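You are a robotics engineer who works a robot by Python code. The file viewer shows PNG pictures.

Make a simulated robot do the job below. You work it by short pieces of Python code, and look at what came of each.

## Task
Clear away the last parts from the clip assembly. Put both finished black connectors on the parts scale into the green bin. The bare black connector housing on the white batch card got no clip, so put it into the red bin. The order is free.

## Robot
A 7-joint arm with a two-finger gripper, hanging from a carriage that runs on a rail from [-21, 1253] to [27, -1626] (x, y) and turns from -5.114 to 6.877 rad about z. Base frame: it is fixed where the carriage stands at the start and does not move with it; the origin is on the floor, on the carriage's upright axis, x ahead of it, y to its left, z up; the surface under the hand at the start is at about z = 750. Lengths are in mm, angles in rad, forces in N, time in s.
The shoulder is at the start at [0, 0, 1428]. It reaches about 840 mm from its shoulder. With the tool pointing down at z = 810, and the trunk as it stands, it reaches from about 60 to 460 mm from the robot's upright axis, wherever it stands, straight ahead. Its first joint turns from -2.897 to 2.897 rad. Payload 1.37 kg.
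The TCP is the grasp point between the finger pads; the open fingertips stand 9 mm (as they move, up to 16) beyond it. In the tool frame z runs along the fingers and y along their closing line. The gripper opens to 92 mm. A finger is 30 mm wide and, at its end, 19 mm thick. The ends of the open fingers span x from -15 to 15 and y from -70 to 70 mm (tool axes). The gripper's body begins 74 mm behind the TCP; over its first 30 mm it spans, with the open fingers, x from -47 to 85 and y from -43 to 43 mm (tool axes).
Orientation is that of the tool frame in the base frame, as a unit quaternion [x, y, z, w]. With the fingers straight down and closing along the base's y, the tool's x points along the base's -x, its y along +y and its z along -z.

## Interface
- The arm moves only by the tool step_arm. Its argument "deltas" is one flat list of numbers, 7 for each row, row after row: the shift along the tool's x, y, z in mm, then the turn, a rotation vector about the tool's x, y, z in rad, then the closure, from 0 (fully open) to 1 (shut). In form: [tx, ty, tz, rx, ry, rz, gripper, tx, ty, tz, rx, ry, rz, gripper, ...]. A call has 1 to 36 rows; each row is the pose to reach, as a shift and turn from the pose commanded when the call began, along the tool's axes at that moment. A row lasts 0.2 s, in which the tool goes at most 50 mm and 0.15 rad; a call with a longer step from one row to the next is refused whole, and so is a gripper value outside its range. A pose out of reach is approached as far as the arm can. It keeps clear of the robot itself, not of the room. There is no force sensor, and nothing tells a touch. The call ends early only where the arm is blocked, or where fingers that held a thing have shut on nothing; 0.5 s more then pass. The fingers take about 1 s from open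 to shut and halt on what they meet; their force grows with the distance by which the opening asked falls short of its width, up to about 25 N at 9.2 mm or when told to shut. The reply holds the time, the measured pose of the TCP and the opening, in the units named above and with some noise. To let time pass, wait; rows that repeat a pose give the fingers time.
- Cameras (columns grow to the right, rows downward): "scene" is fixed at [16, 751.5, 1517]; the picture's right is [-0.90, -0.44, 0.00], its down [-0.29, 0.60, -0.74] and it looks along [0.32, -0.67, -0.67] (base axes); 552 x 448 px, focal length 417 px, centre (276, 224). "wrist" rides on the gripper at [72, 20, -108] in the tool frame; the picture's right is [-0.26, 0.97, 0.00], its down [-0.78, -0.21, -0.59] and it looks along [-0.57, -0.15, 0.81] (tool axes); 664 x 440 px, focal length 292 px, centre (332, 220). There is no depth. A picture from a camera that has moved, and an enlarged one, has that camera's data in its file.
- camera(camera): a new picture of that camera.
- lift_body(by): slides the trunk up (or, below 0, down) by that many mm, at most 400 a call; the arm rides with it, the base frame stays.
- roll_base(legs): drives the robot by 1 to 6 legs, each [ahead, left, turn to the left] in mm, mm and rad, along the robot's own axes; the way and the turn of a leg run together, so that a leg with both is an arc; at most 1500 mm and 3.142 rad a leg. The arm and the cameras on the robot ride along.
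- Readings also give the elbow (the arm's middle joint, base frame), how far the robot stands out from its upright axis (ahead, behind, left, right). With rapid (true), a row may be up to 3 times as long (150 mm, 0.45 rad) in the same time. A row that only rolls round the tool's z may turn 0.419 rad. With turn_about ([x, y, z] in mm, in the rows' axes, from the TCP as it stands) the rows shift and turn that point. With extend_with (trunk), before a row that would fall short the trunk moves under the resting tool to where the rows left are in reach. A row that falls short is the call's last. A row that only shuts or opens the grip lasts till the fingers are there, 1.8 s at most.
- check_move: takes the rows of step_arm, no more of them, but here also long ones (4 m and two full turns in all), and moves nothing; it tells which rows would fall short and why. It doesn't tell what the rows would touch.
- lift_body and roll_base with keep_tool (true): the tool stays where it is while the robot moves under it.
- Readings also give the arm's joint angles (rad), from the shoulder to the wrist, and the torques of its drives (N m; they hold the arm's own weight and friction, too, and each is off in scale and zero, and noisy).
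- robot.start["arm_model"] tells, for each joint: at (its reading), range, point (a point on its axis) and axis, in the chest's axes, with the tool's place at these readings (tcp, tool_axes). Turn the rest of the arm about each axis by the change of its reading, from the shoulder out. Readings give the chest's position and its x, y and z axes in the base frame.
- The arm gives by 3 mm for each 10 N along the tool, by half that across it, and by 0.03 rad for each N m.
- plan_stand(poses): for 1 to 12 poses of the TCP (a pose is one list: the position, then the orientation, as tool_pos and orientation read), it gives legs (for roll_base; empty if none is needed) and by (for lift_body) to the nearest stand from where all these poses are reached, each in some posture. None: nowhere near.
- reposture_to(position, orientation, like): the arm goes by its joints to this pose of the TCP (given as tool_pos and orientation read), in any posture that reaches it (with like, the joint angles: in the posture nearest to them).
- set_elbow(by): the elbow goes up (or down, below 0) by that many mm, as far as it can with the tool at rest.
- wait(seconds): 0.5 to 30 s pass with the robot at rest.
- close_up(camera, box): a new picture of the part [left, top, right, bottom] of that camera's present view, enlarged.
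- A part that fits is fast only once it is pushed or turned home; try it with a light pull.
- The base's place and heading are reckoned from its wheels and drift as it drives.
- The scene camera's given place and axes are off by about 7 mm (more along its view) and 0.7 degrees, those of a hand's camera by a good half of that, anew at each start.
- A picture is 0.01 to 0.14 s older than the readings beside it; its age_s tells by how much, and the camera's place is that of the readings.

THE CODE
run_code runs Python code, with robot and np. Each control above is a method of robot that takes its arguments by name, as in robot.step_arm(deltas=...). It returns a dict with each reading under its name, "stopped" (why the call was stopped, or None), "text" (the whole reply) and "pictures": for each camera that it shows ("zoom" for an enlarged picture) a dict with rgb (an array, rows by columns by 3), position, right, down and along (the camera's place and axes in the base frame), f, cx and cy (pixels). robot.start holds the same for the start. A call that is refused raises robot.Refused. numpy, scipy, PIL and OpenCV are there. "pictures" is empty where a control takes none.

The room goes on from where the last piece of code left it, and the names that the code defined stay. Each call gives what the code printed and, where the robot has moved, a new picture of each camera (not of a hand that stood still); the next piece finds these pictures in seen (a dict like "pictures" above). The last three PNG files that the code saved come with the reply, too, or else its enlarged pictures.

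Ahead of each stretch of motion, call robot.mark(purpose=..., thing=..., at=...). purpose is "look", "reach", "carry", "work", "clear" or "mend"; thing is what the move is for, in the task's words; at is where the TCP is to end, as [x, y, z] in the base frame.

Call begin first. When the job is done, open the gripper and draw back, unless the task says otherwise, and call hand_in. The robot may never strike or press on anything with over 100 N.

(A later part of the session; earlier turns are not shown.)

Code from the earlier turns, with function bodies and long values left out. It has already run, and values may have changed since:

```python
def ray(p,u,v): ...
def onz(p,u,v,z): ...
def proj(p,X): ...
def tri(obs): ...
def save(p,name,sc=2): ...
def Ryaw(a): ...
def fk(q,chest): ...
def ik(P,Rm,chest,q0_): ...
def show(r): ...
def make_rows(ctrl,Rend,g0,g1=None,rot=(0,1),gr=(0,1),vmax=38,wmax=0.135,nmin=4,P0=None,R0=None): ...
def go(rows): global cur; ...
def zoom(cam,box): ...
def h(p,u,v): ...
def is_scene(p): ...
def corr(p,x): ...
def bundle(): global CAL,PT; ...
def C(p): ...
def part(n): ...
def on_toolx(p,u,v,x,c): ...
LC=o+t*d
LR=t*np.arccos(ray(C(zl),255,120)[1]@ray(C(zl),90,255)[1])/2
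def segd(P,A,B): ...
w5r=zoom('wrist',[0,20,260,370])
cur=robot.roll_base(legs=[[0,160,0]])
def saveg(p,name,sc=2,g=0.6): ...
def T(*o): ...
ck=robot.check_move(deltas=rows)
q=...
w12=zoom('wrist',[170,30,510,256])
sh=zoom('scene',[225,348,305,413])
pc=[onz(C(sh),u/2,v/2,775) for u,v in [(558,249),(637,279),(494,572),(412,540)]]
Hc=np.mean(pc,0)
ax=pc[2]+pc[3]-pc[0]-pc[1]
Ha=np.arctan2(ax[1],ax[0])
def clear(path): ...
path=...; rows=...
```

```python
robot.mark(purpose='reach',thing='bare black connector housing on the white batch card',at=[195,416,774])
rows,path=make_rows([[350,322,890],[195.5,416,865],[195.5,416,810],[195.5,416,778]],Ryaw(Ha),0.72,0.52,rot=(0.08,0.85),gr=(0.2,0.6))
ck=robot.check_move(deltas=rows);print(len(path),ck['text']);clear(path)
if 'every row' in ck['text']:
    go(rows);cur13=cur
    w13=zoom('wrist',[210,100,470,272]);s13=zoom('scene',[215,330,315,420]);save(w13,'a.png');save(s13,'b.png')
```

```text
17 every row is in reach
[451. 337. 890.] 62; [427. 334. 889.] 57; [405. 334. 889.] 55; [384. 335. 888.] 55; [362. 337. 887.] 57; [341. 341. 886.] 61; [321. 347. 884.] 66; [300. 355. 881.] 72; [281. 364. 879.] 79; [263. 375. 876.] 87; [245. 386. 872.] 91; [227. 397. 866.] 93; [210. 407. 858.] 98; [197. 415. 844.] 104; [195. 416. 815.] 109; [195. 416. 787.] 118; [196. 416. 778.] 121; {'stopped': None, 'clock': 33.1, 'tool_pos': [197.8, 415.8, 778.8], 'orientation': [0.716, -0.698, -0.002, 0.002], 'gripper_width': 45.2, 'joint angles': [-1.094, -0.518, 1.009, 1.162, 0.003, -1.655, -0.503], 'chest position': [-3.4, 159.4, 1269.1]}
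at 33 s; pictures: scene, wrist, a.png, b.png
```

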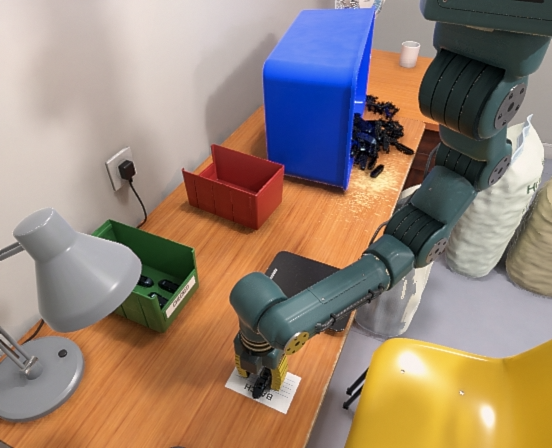

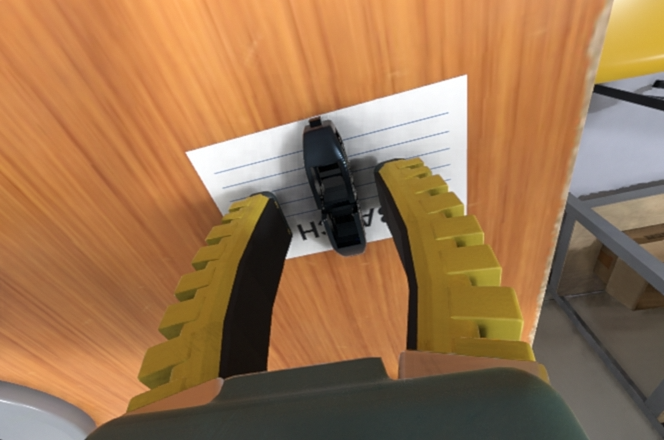

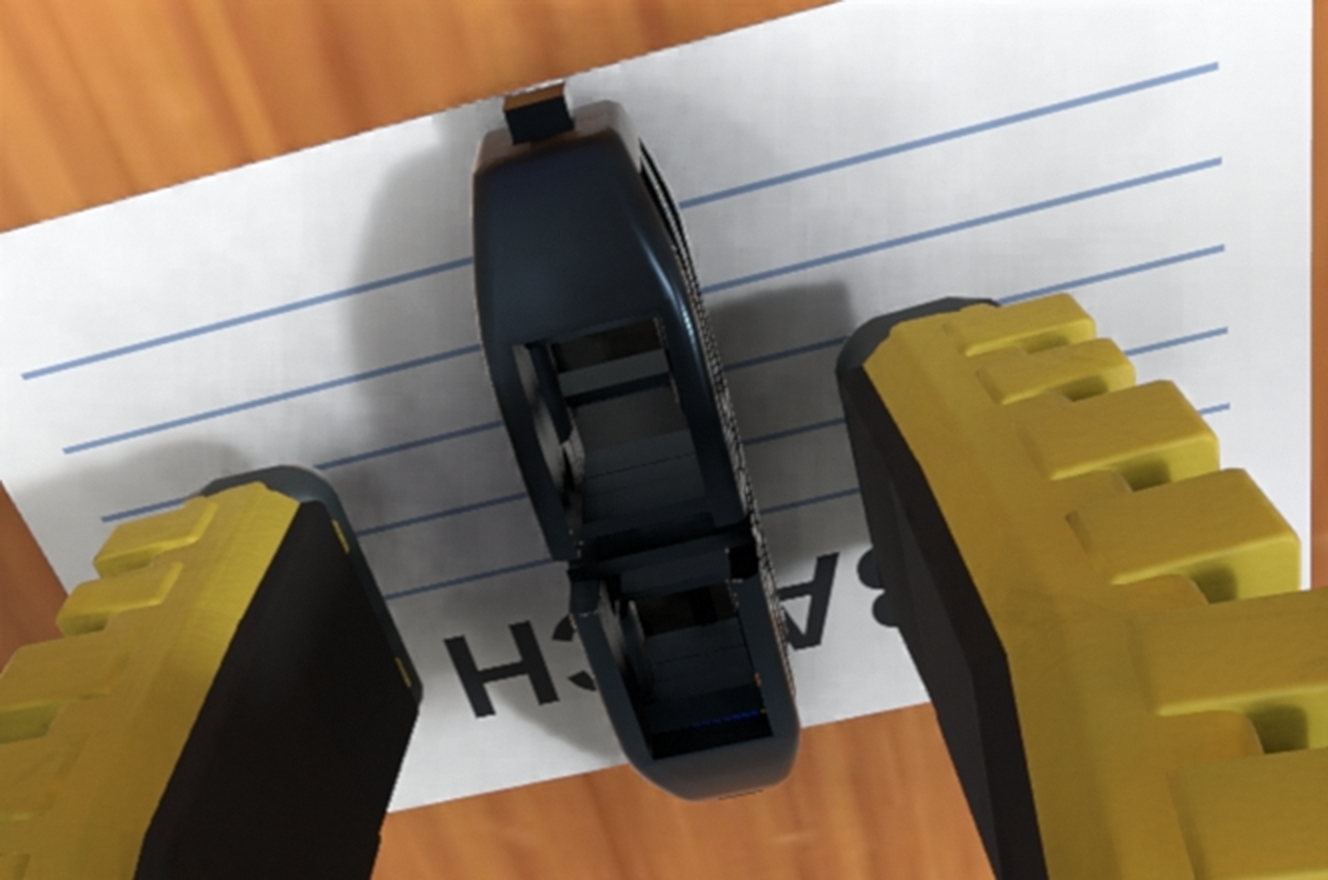

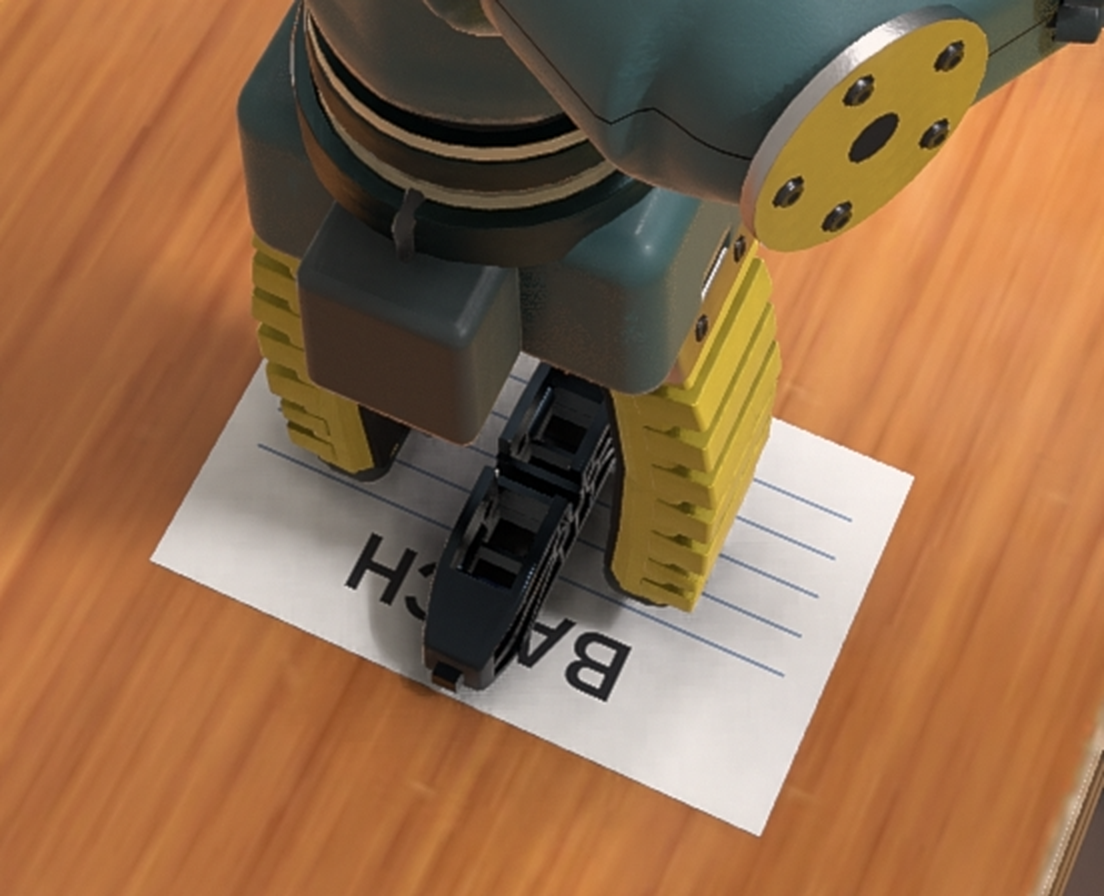

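```python
go([0,3,4.5,0,0,0,0.6, 0,3,4.5,0,0,0,1.0])
cur14=cur
w14=zoom('wrist',[210,100,470,272]);save(w14,'a.png')
sr=zoom('scene',[172,135,297,236]);saveg(sr,'b.png');saveg(w5r,'c.png')
```

```text
{'stopped': None, 'clock': 33.9, 'tool_pos': [193.8, 415.9, 775.9], 'orientation': [0.716, -0.698, -0.002, 0.002], 'gripper_width': 8.1, 'joint angles': [-1.101, -0.524, 1.007, 1.164, 0.003, -1.649, -0.496], 'chest position': [-3.5, 159.5, 1269.1]}
at 34 s; pictures: scene, wrist, a.png, b.png, c.png
```

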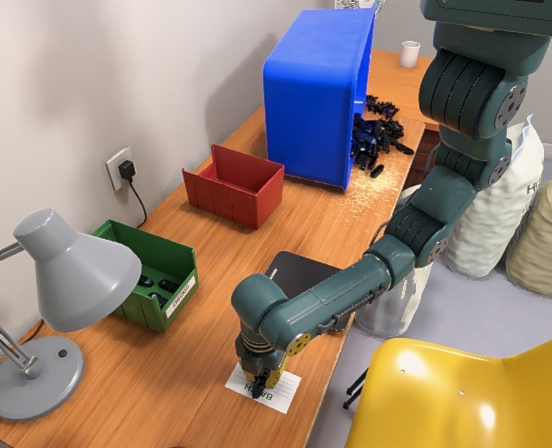

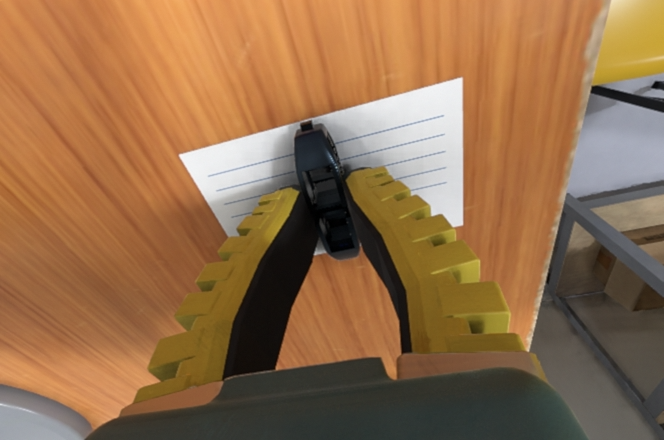

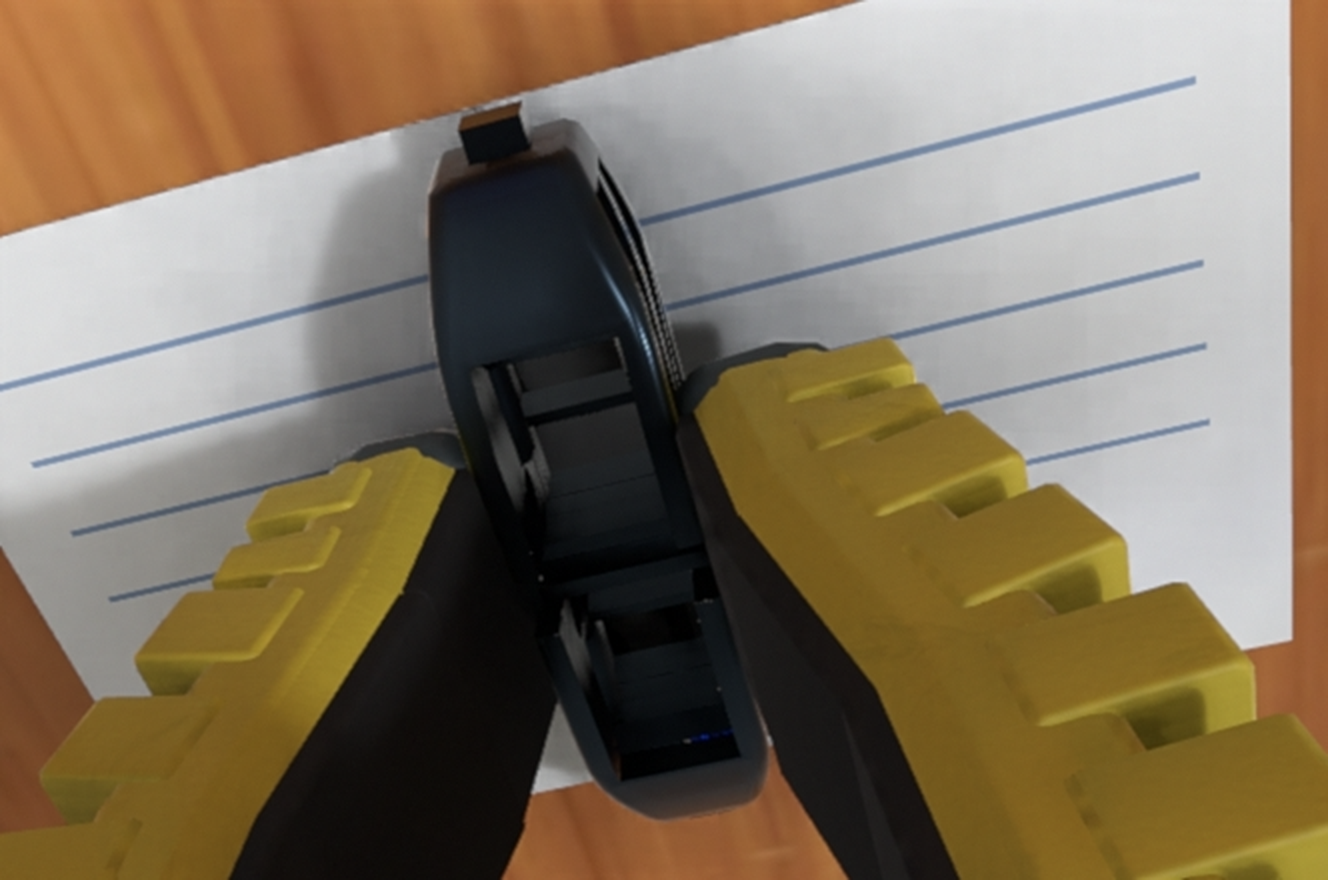

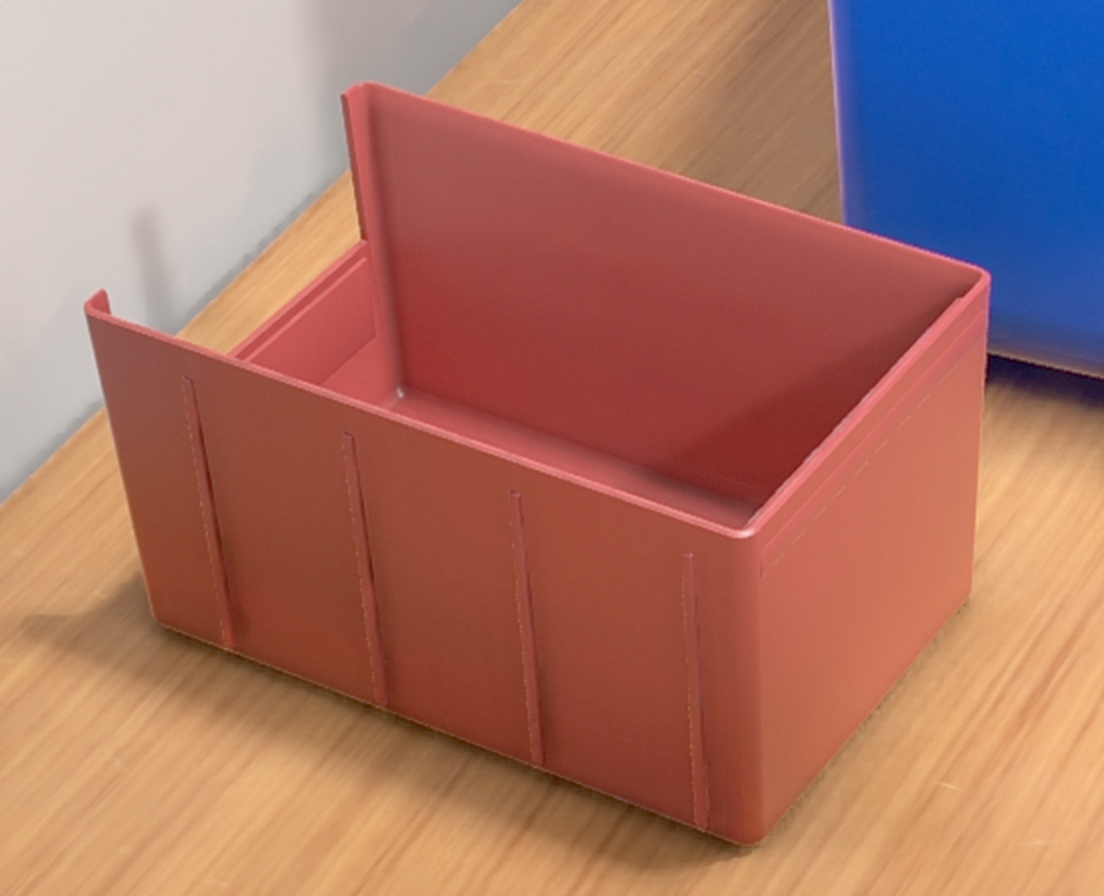

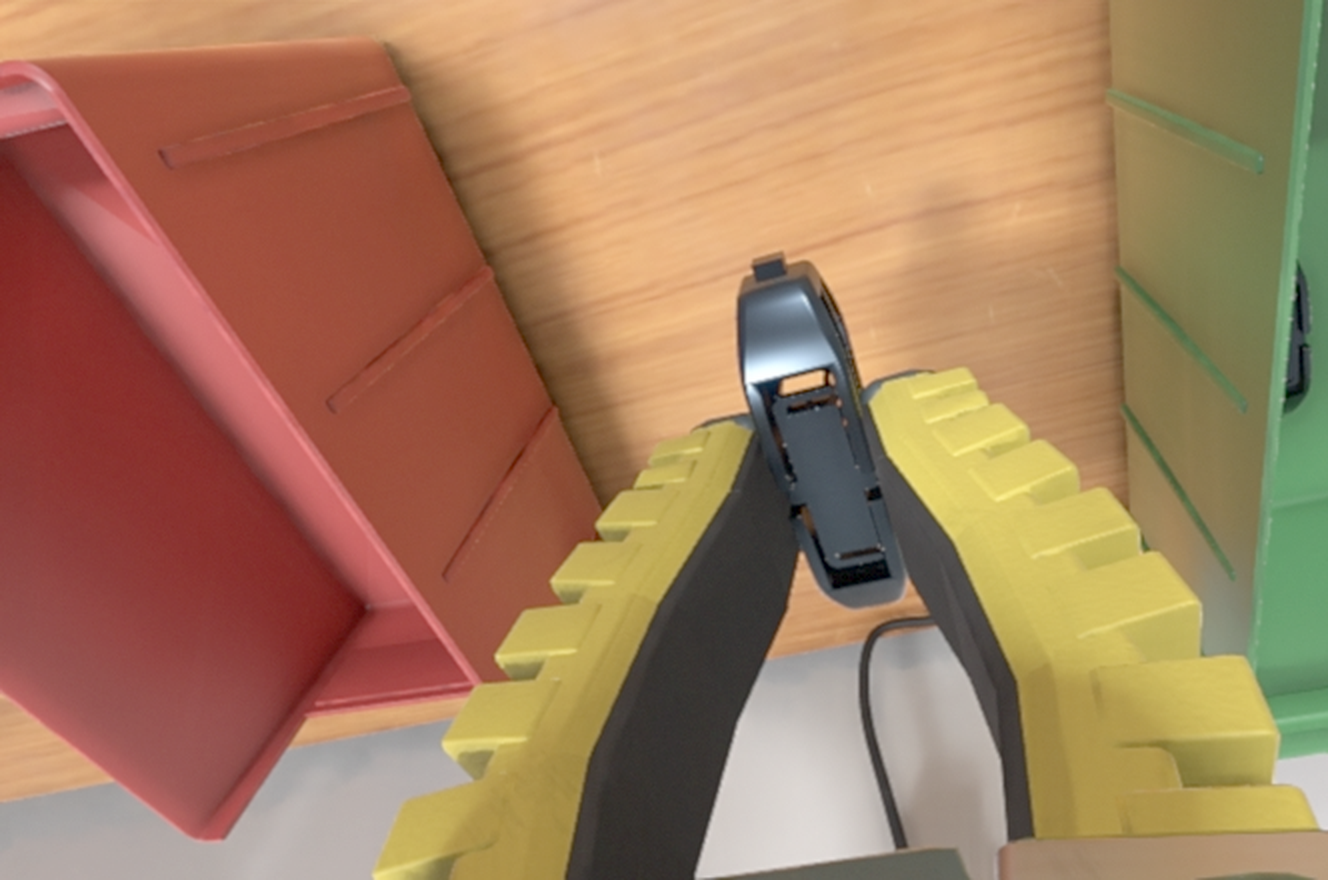

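```python
print([onz(C(sr),u/2,v/2,882.5).round() for u,v in [(748,535),(988,272),(362,83),(86,308)]])
print([onz(C(w5r),u/2,v/2,882.5).round() for u,v in [(35,66),(205,838)]])
robot.mark(purpose='carry',thing='bare black connector housing to the red bin',at=[498,-26,780])
rows,path=make_rows([[194,416,850],[330,228,930],[498,-26,940],[498,-26,850],[498,-26,781]],Ryaw(-0.06),1,rot=(0.06,0.72),vmax=42)
ck=robot.check_move(deltas=rows);print(len(path),ck['text']);clear(path)
if 'every row' in ck['text']:
    go(rows);cur15=cur
    w15=zoom('wrist',[170,60,510,286]);s15=zoom('scene',[172,135,297,236]);saveg(w15,'a.png');saveg(s15,'b.png')
```

```text
[array([393.,  51., 882.]), array([386., -93., 882.]), array([ 612., -103.,  882.]), array([621.,  39., 882.])]
[array([397.,  49., 882.]), array([ 618., -107.,  882.])]
23 every row is in reach
[194. 415. 786.] 119; [199. 409. 815.] 110; [211. 393. 841.] 108; [226. 372. 861.] 113; [243. 349. 877.] 119; [260. 324. 889.] 120; [278. 299. 899.] 126; [297. 274. 908.] 137; [315. 248. 915.] 152; [333. 221. 921.] 171; [351. 195. 926.] 193; [369. 168. 930.] 218; [387. 141. 932.] 244; [405. 114. 934.] 269; [423.  87. 935.] 291; [441.  60. 935.] 311; [459.  32. 933.] 328; [481.  -1. 925.] 346; [498. -25. 901.] 361; [498. -26. 861.] 361; [498. -26. 821.] 362; [498. -26. 791.] 364; [498. -26. 781.] 364; {'stopped': None, 'clock': 39.0, 'tool_pos': [496.2, -27.4, 780.5], 'orientation': [0.034, 0.999, 0.0, 0.002], 'gripper_width': 7.2, 'joint angles': [0.243, 0.686, 0.394, 0.264, 0.0, -1.342, -0.178], 'chest position': [-2.2, 158.6, 1266.2]}
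at 39 s; pictures: scene, wrist, a.png, b.png
```

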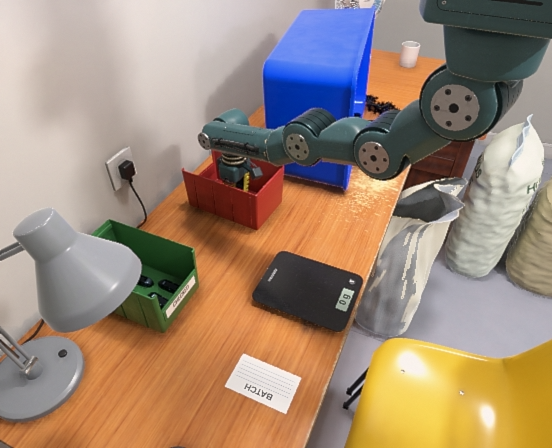

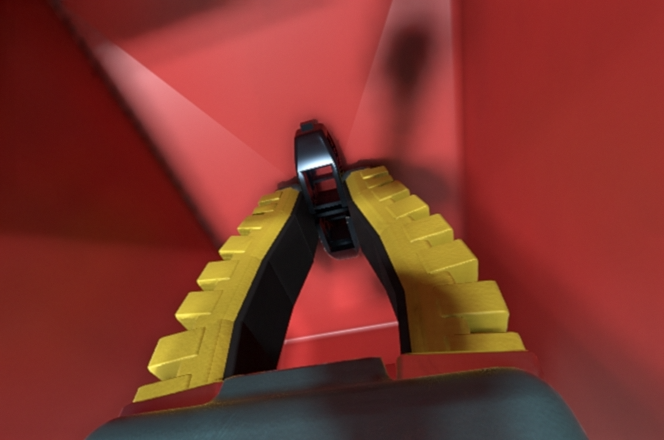

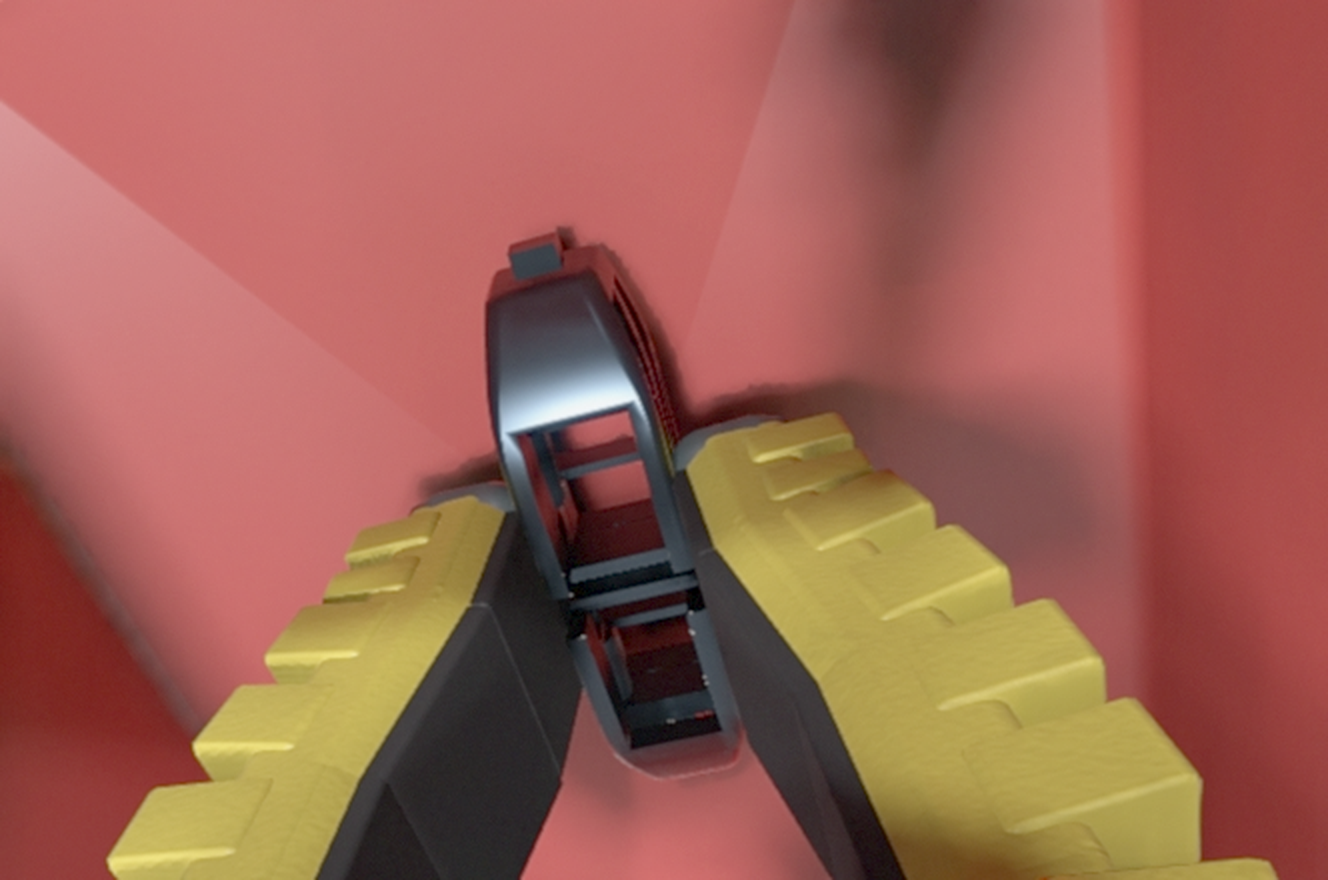

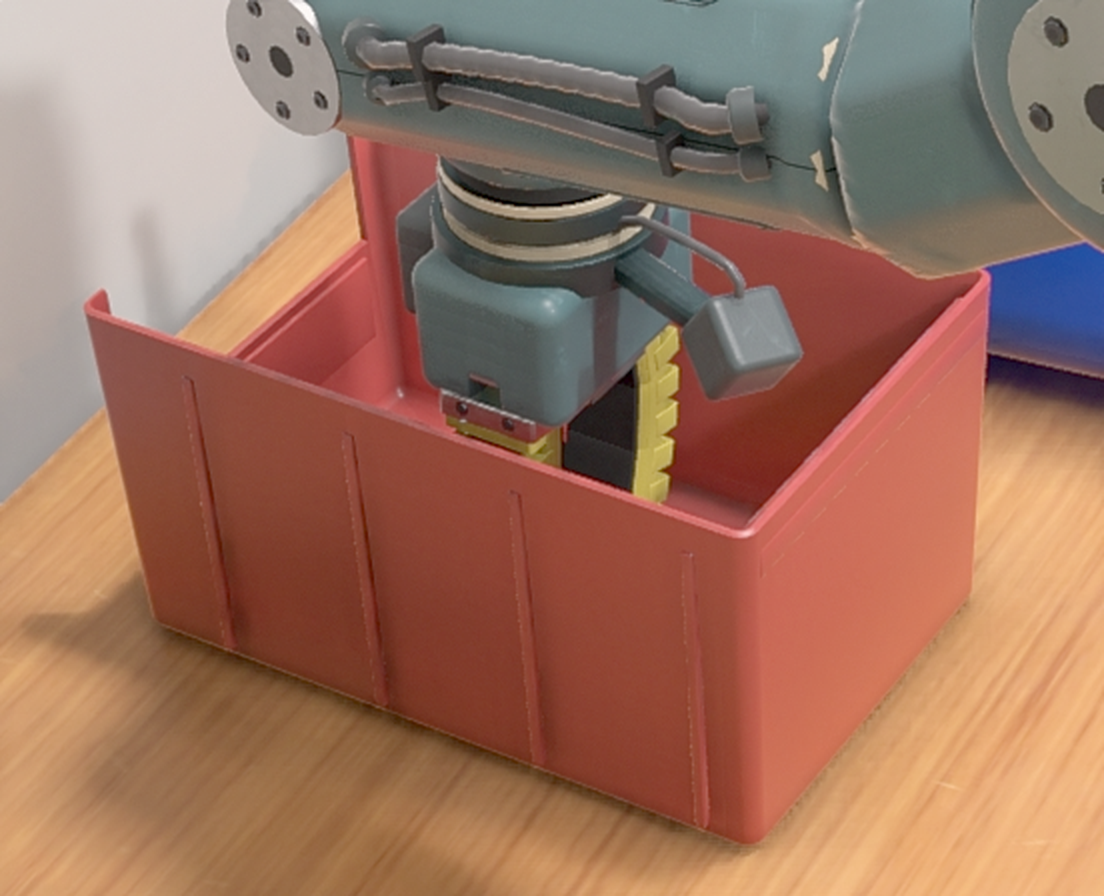

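```python
robot.mark(purpose='clear',thing='bare black connector housing in the red bin',at=[485,-20,965])
rows,path=make_rows([[497,-27,900],[485,-20,965]],Ryaw(-0.06),0.6,0.0,gr=(0.65,1))
rows=[0,0,1.5,0,0,0,0.6]+rows
ck=robot.check_move(deltas=rows);print(ck['text'])
if 'every row' in ck['text']:
    go(rows)
    w16=zoom('wrist',[150,0,510,240]);s16=zoom('scene',[70,200,380,440]);saveg(w16,'a.png',1);saveg(s16,'b.png',2,0.8)
```

```text
every row is in reach
{'stopped': None, 'clock': 41.0, 'tool_pos': [484.6, -20.7, 963.2], 'orientation': [0.029, 1.0, 0.001, -0.001], 'gripper_width': 92.0, 'joint angles': [0.236, 0.45, 0.96, 0.457, 0.0, -1.868, -0.178], 'chest position': [-2.2, 158.5, 1266.2]}
at 41 s; pictures: scene, wrist, a.png, b.png
```

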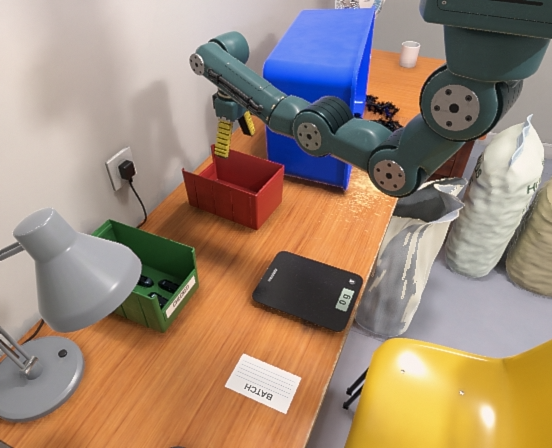

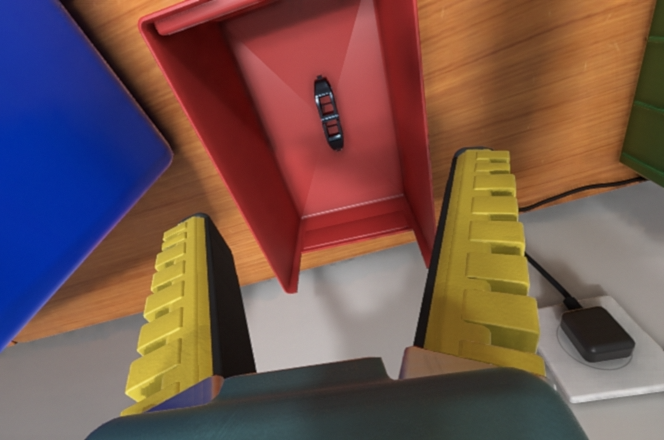

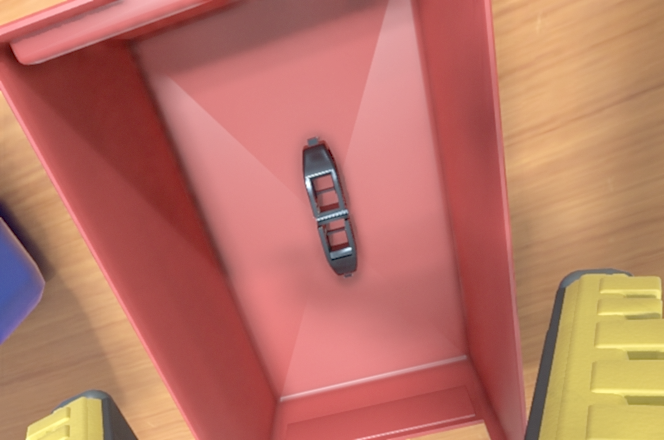

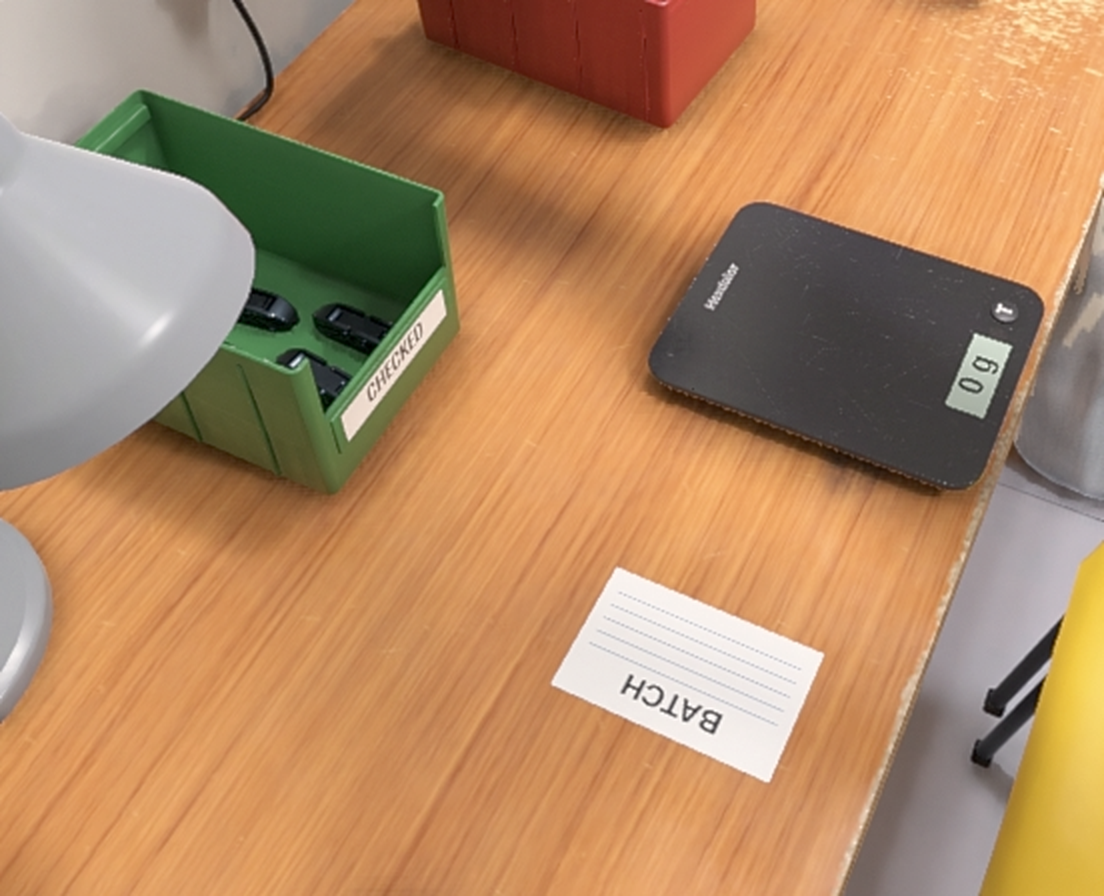

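Request:
hand_in()

```text
Handed in.
```

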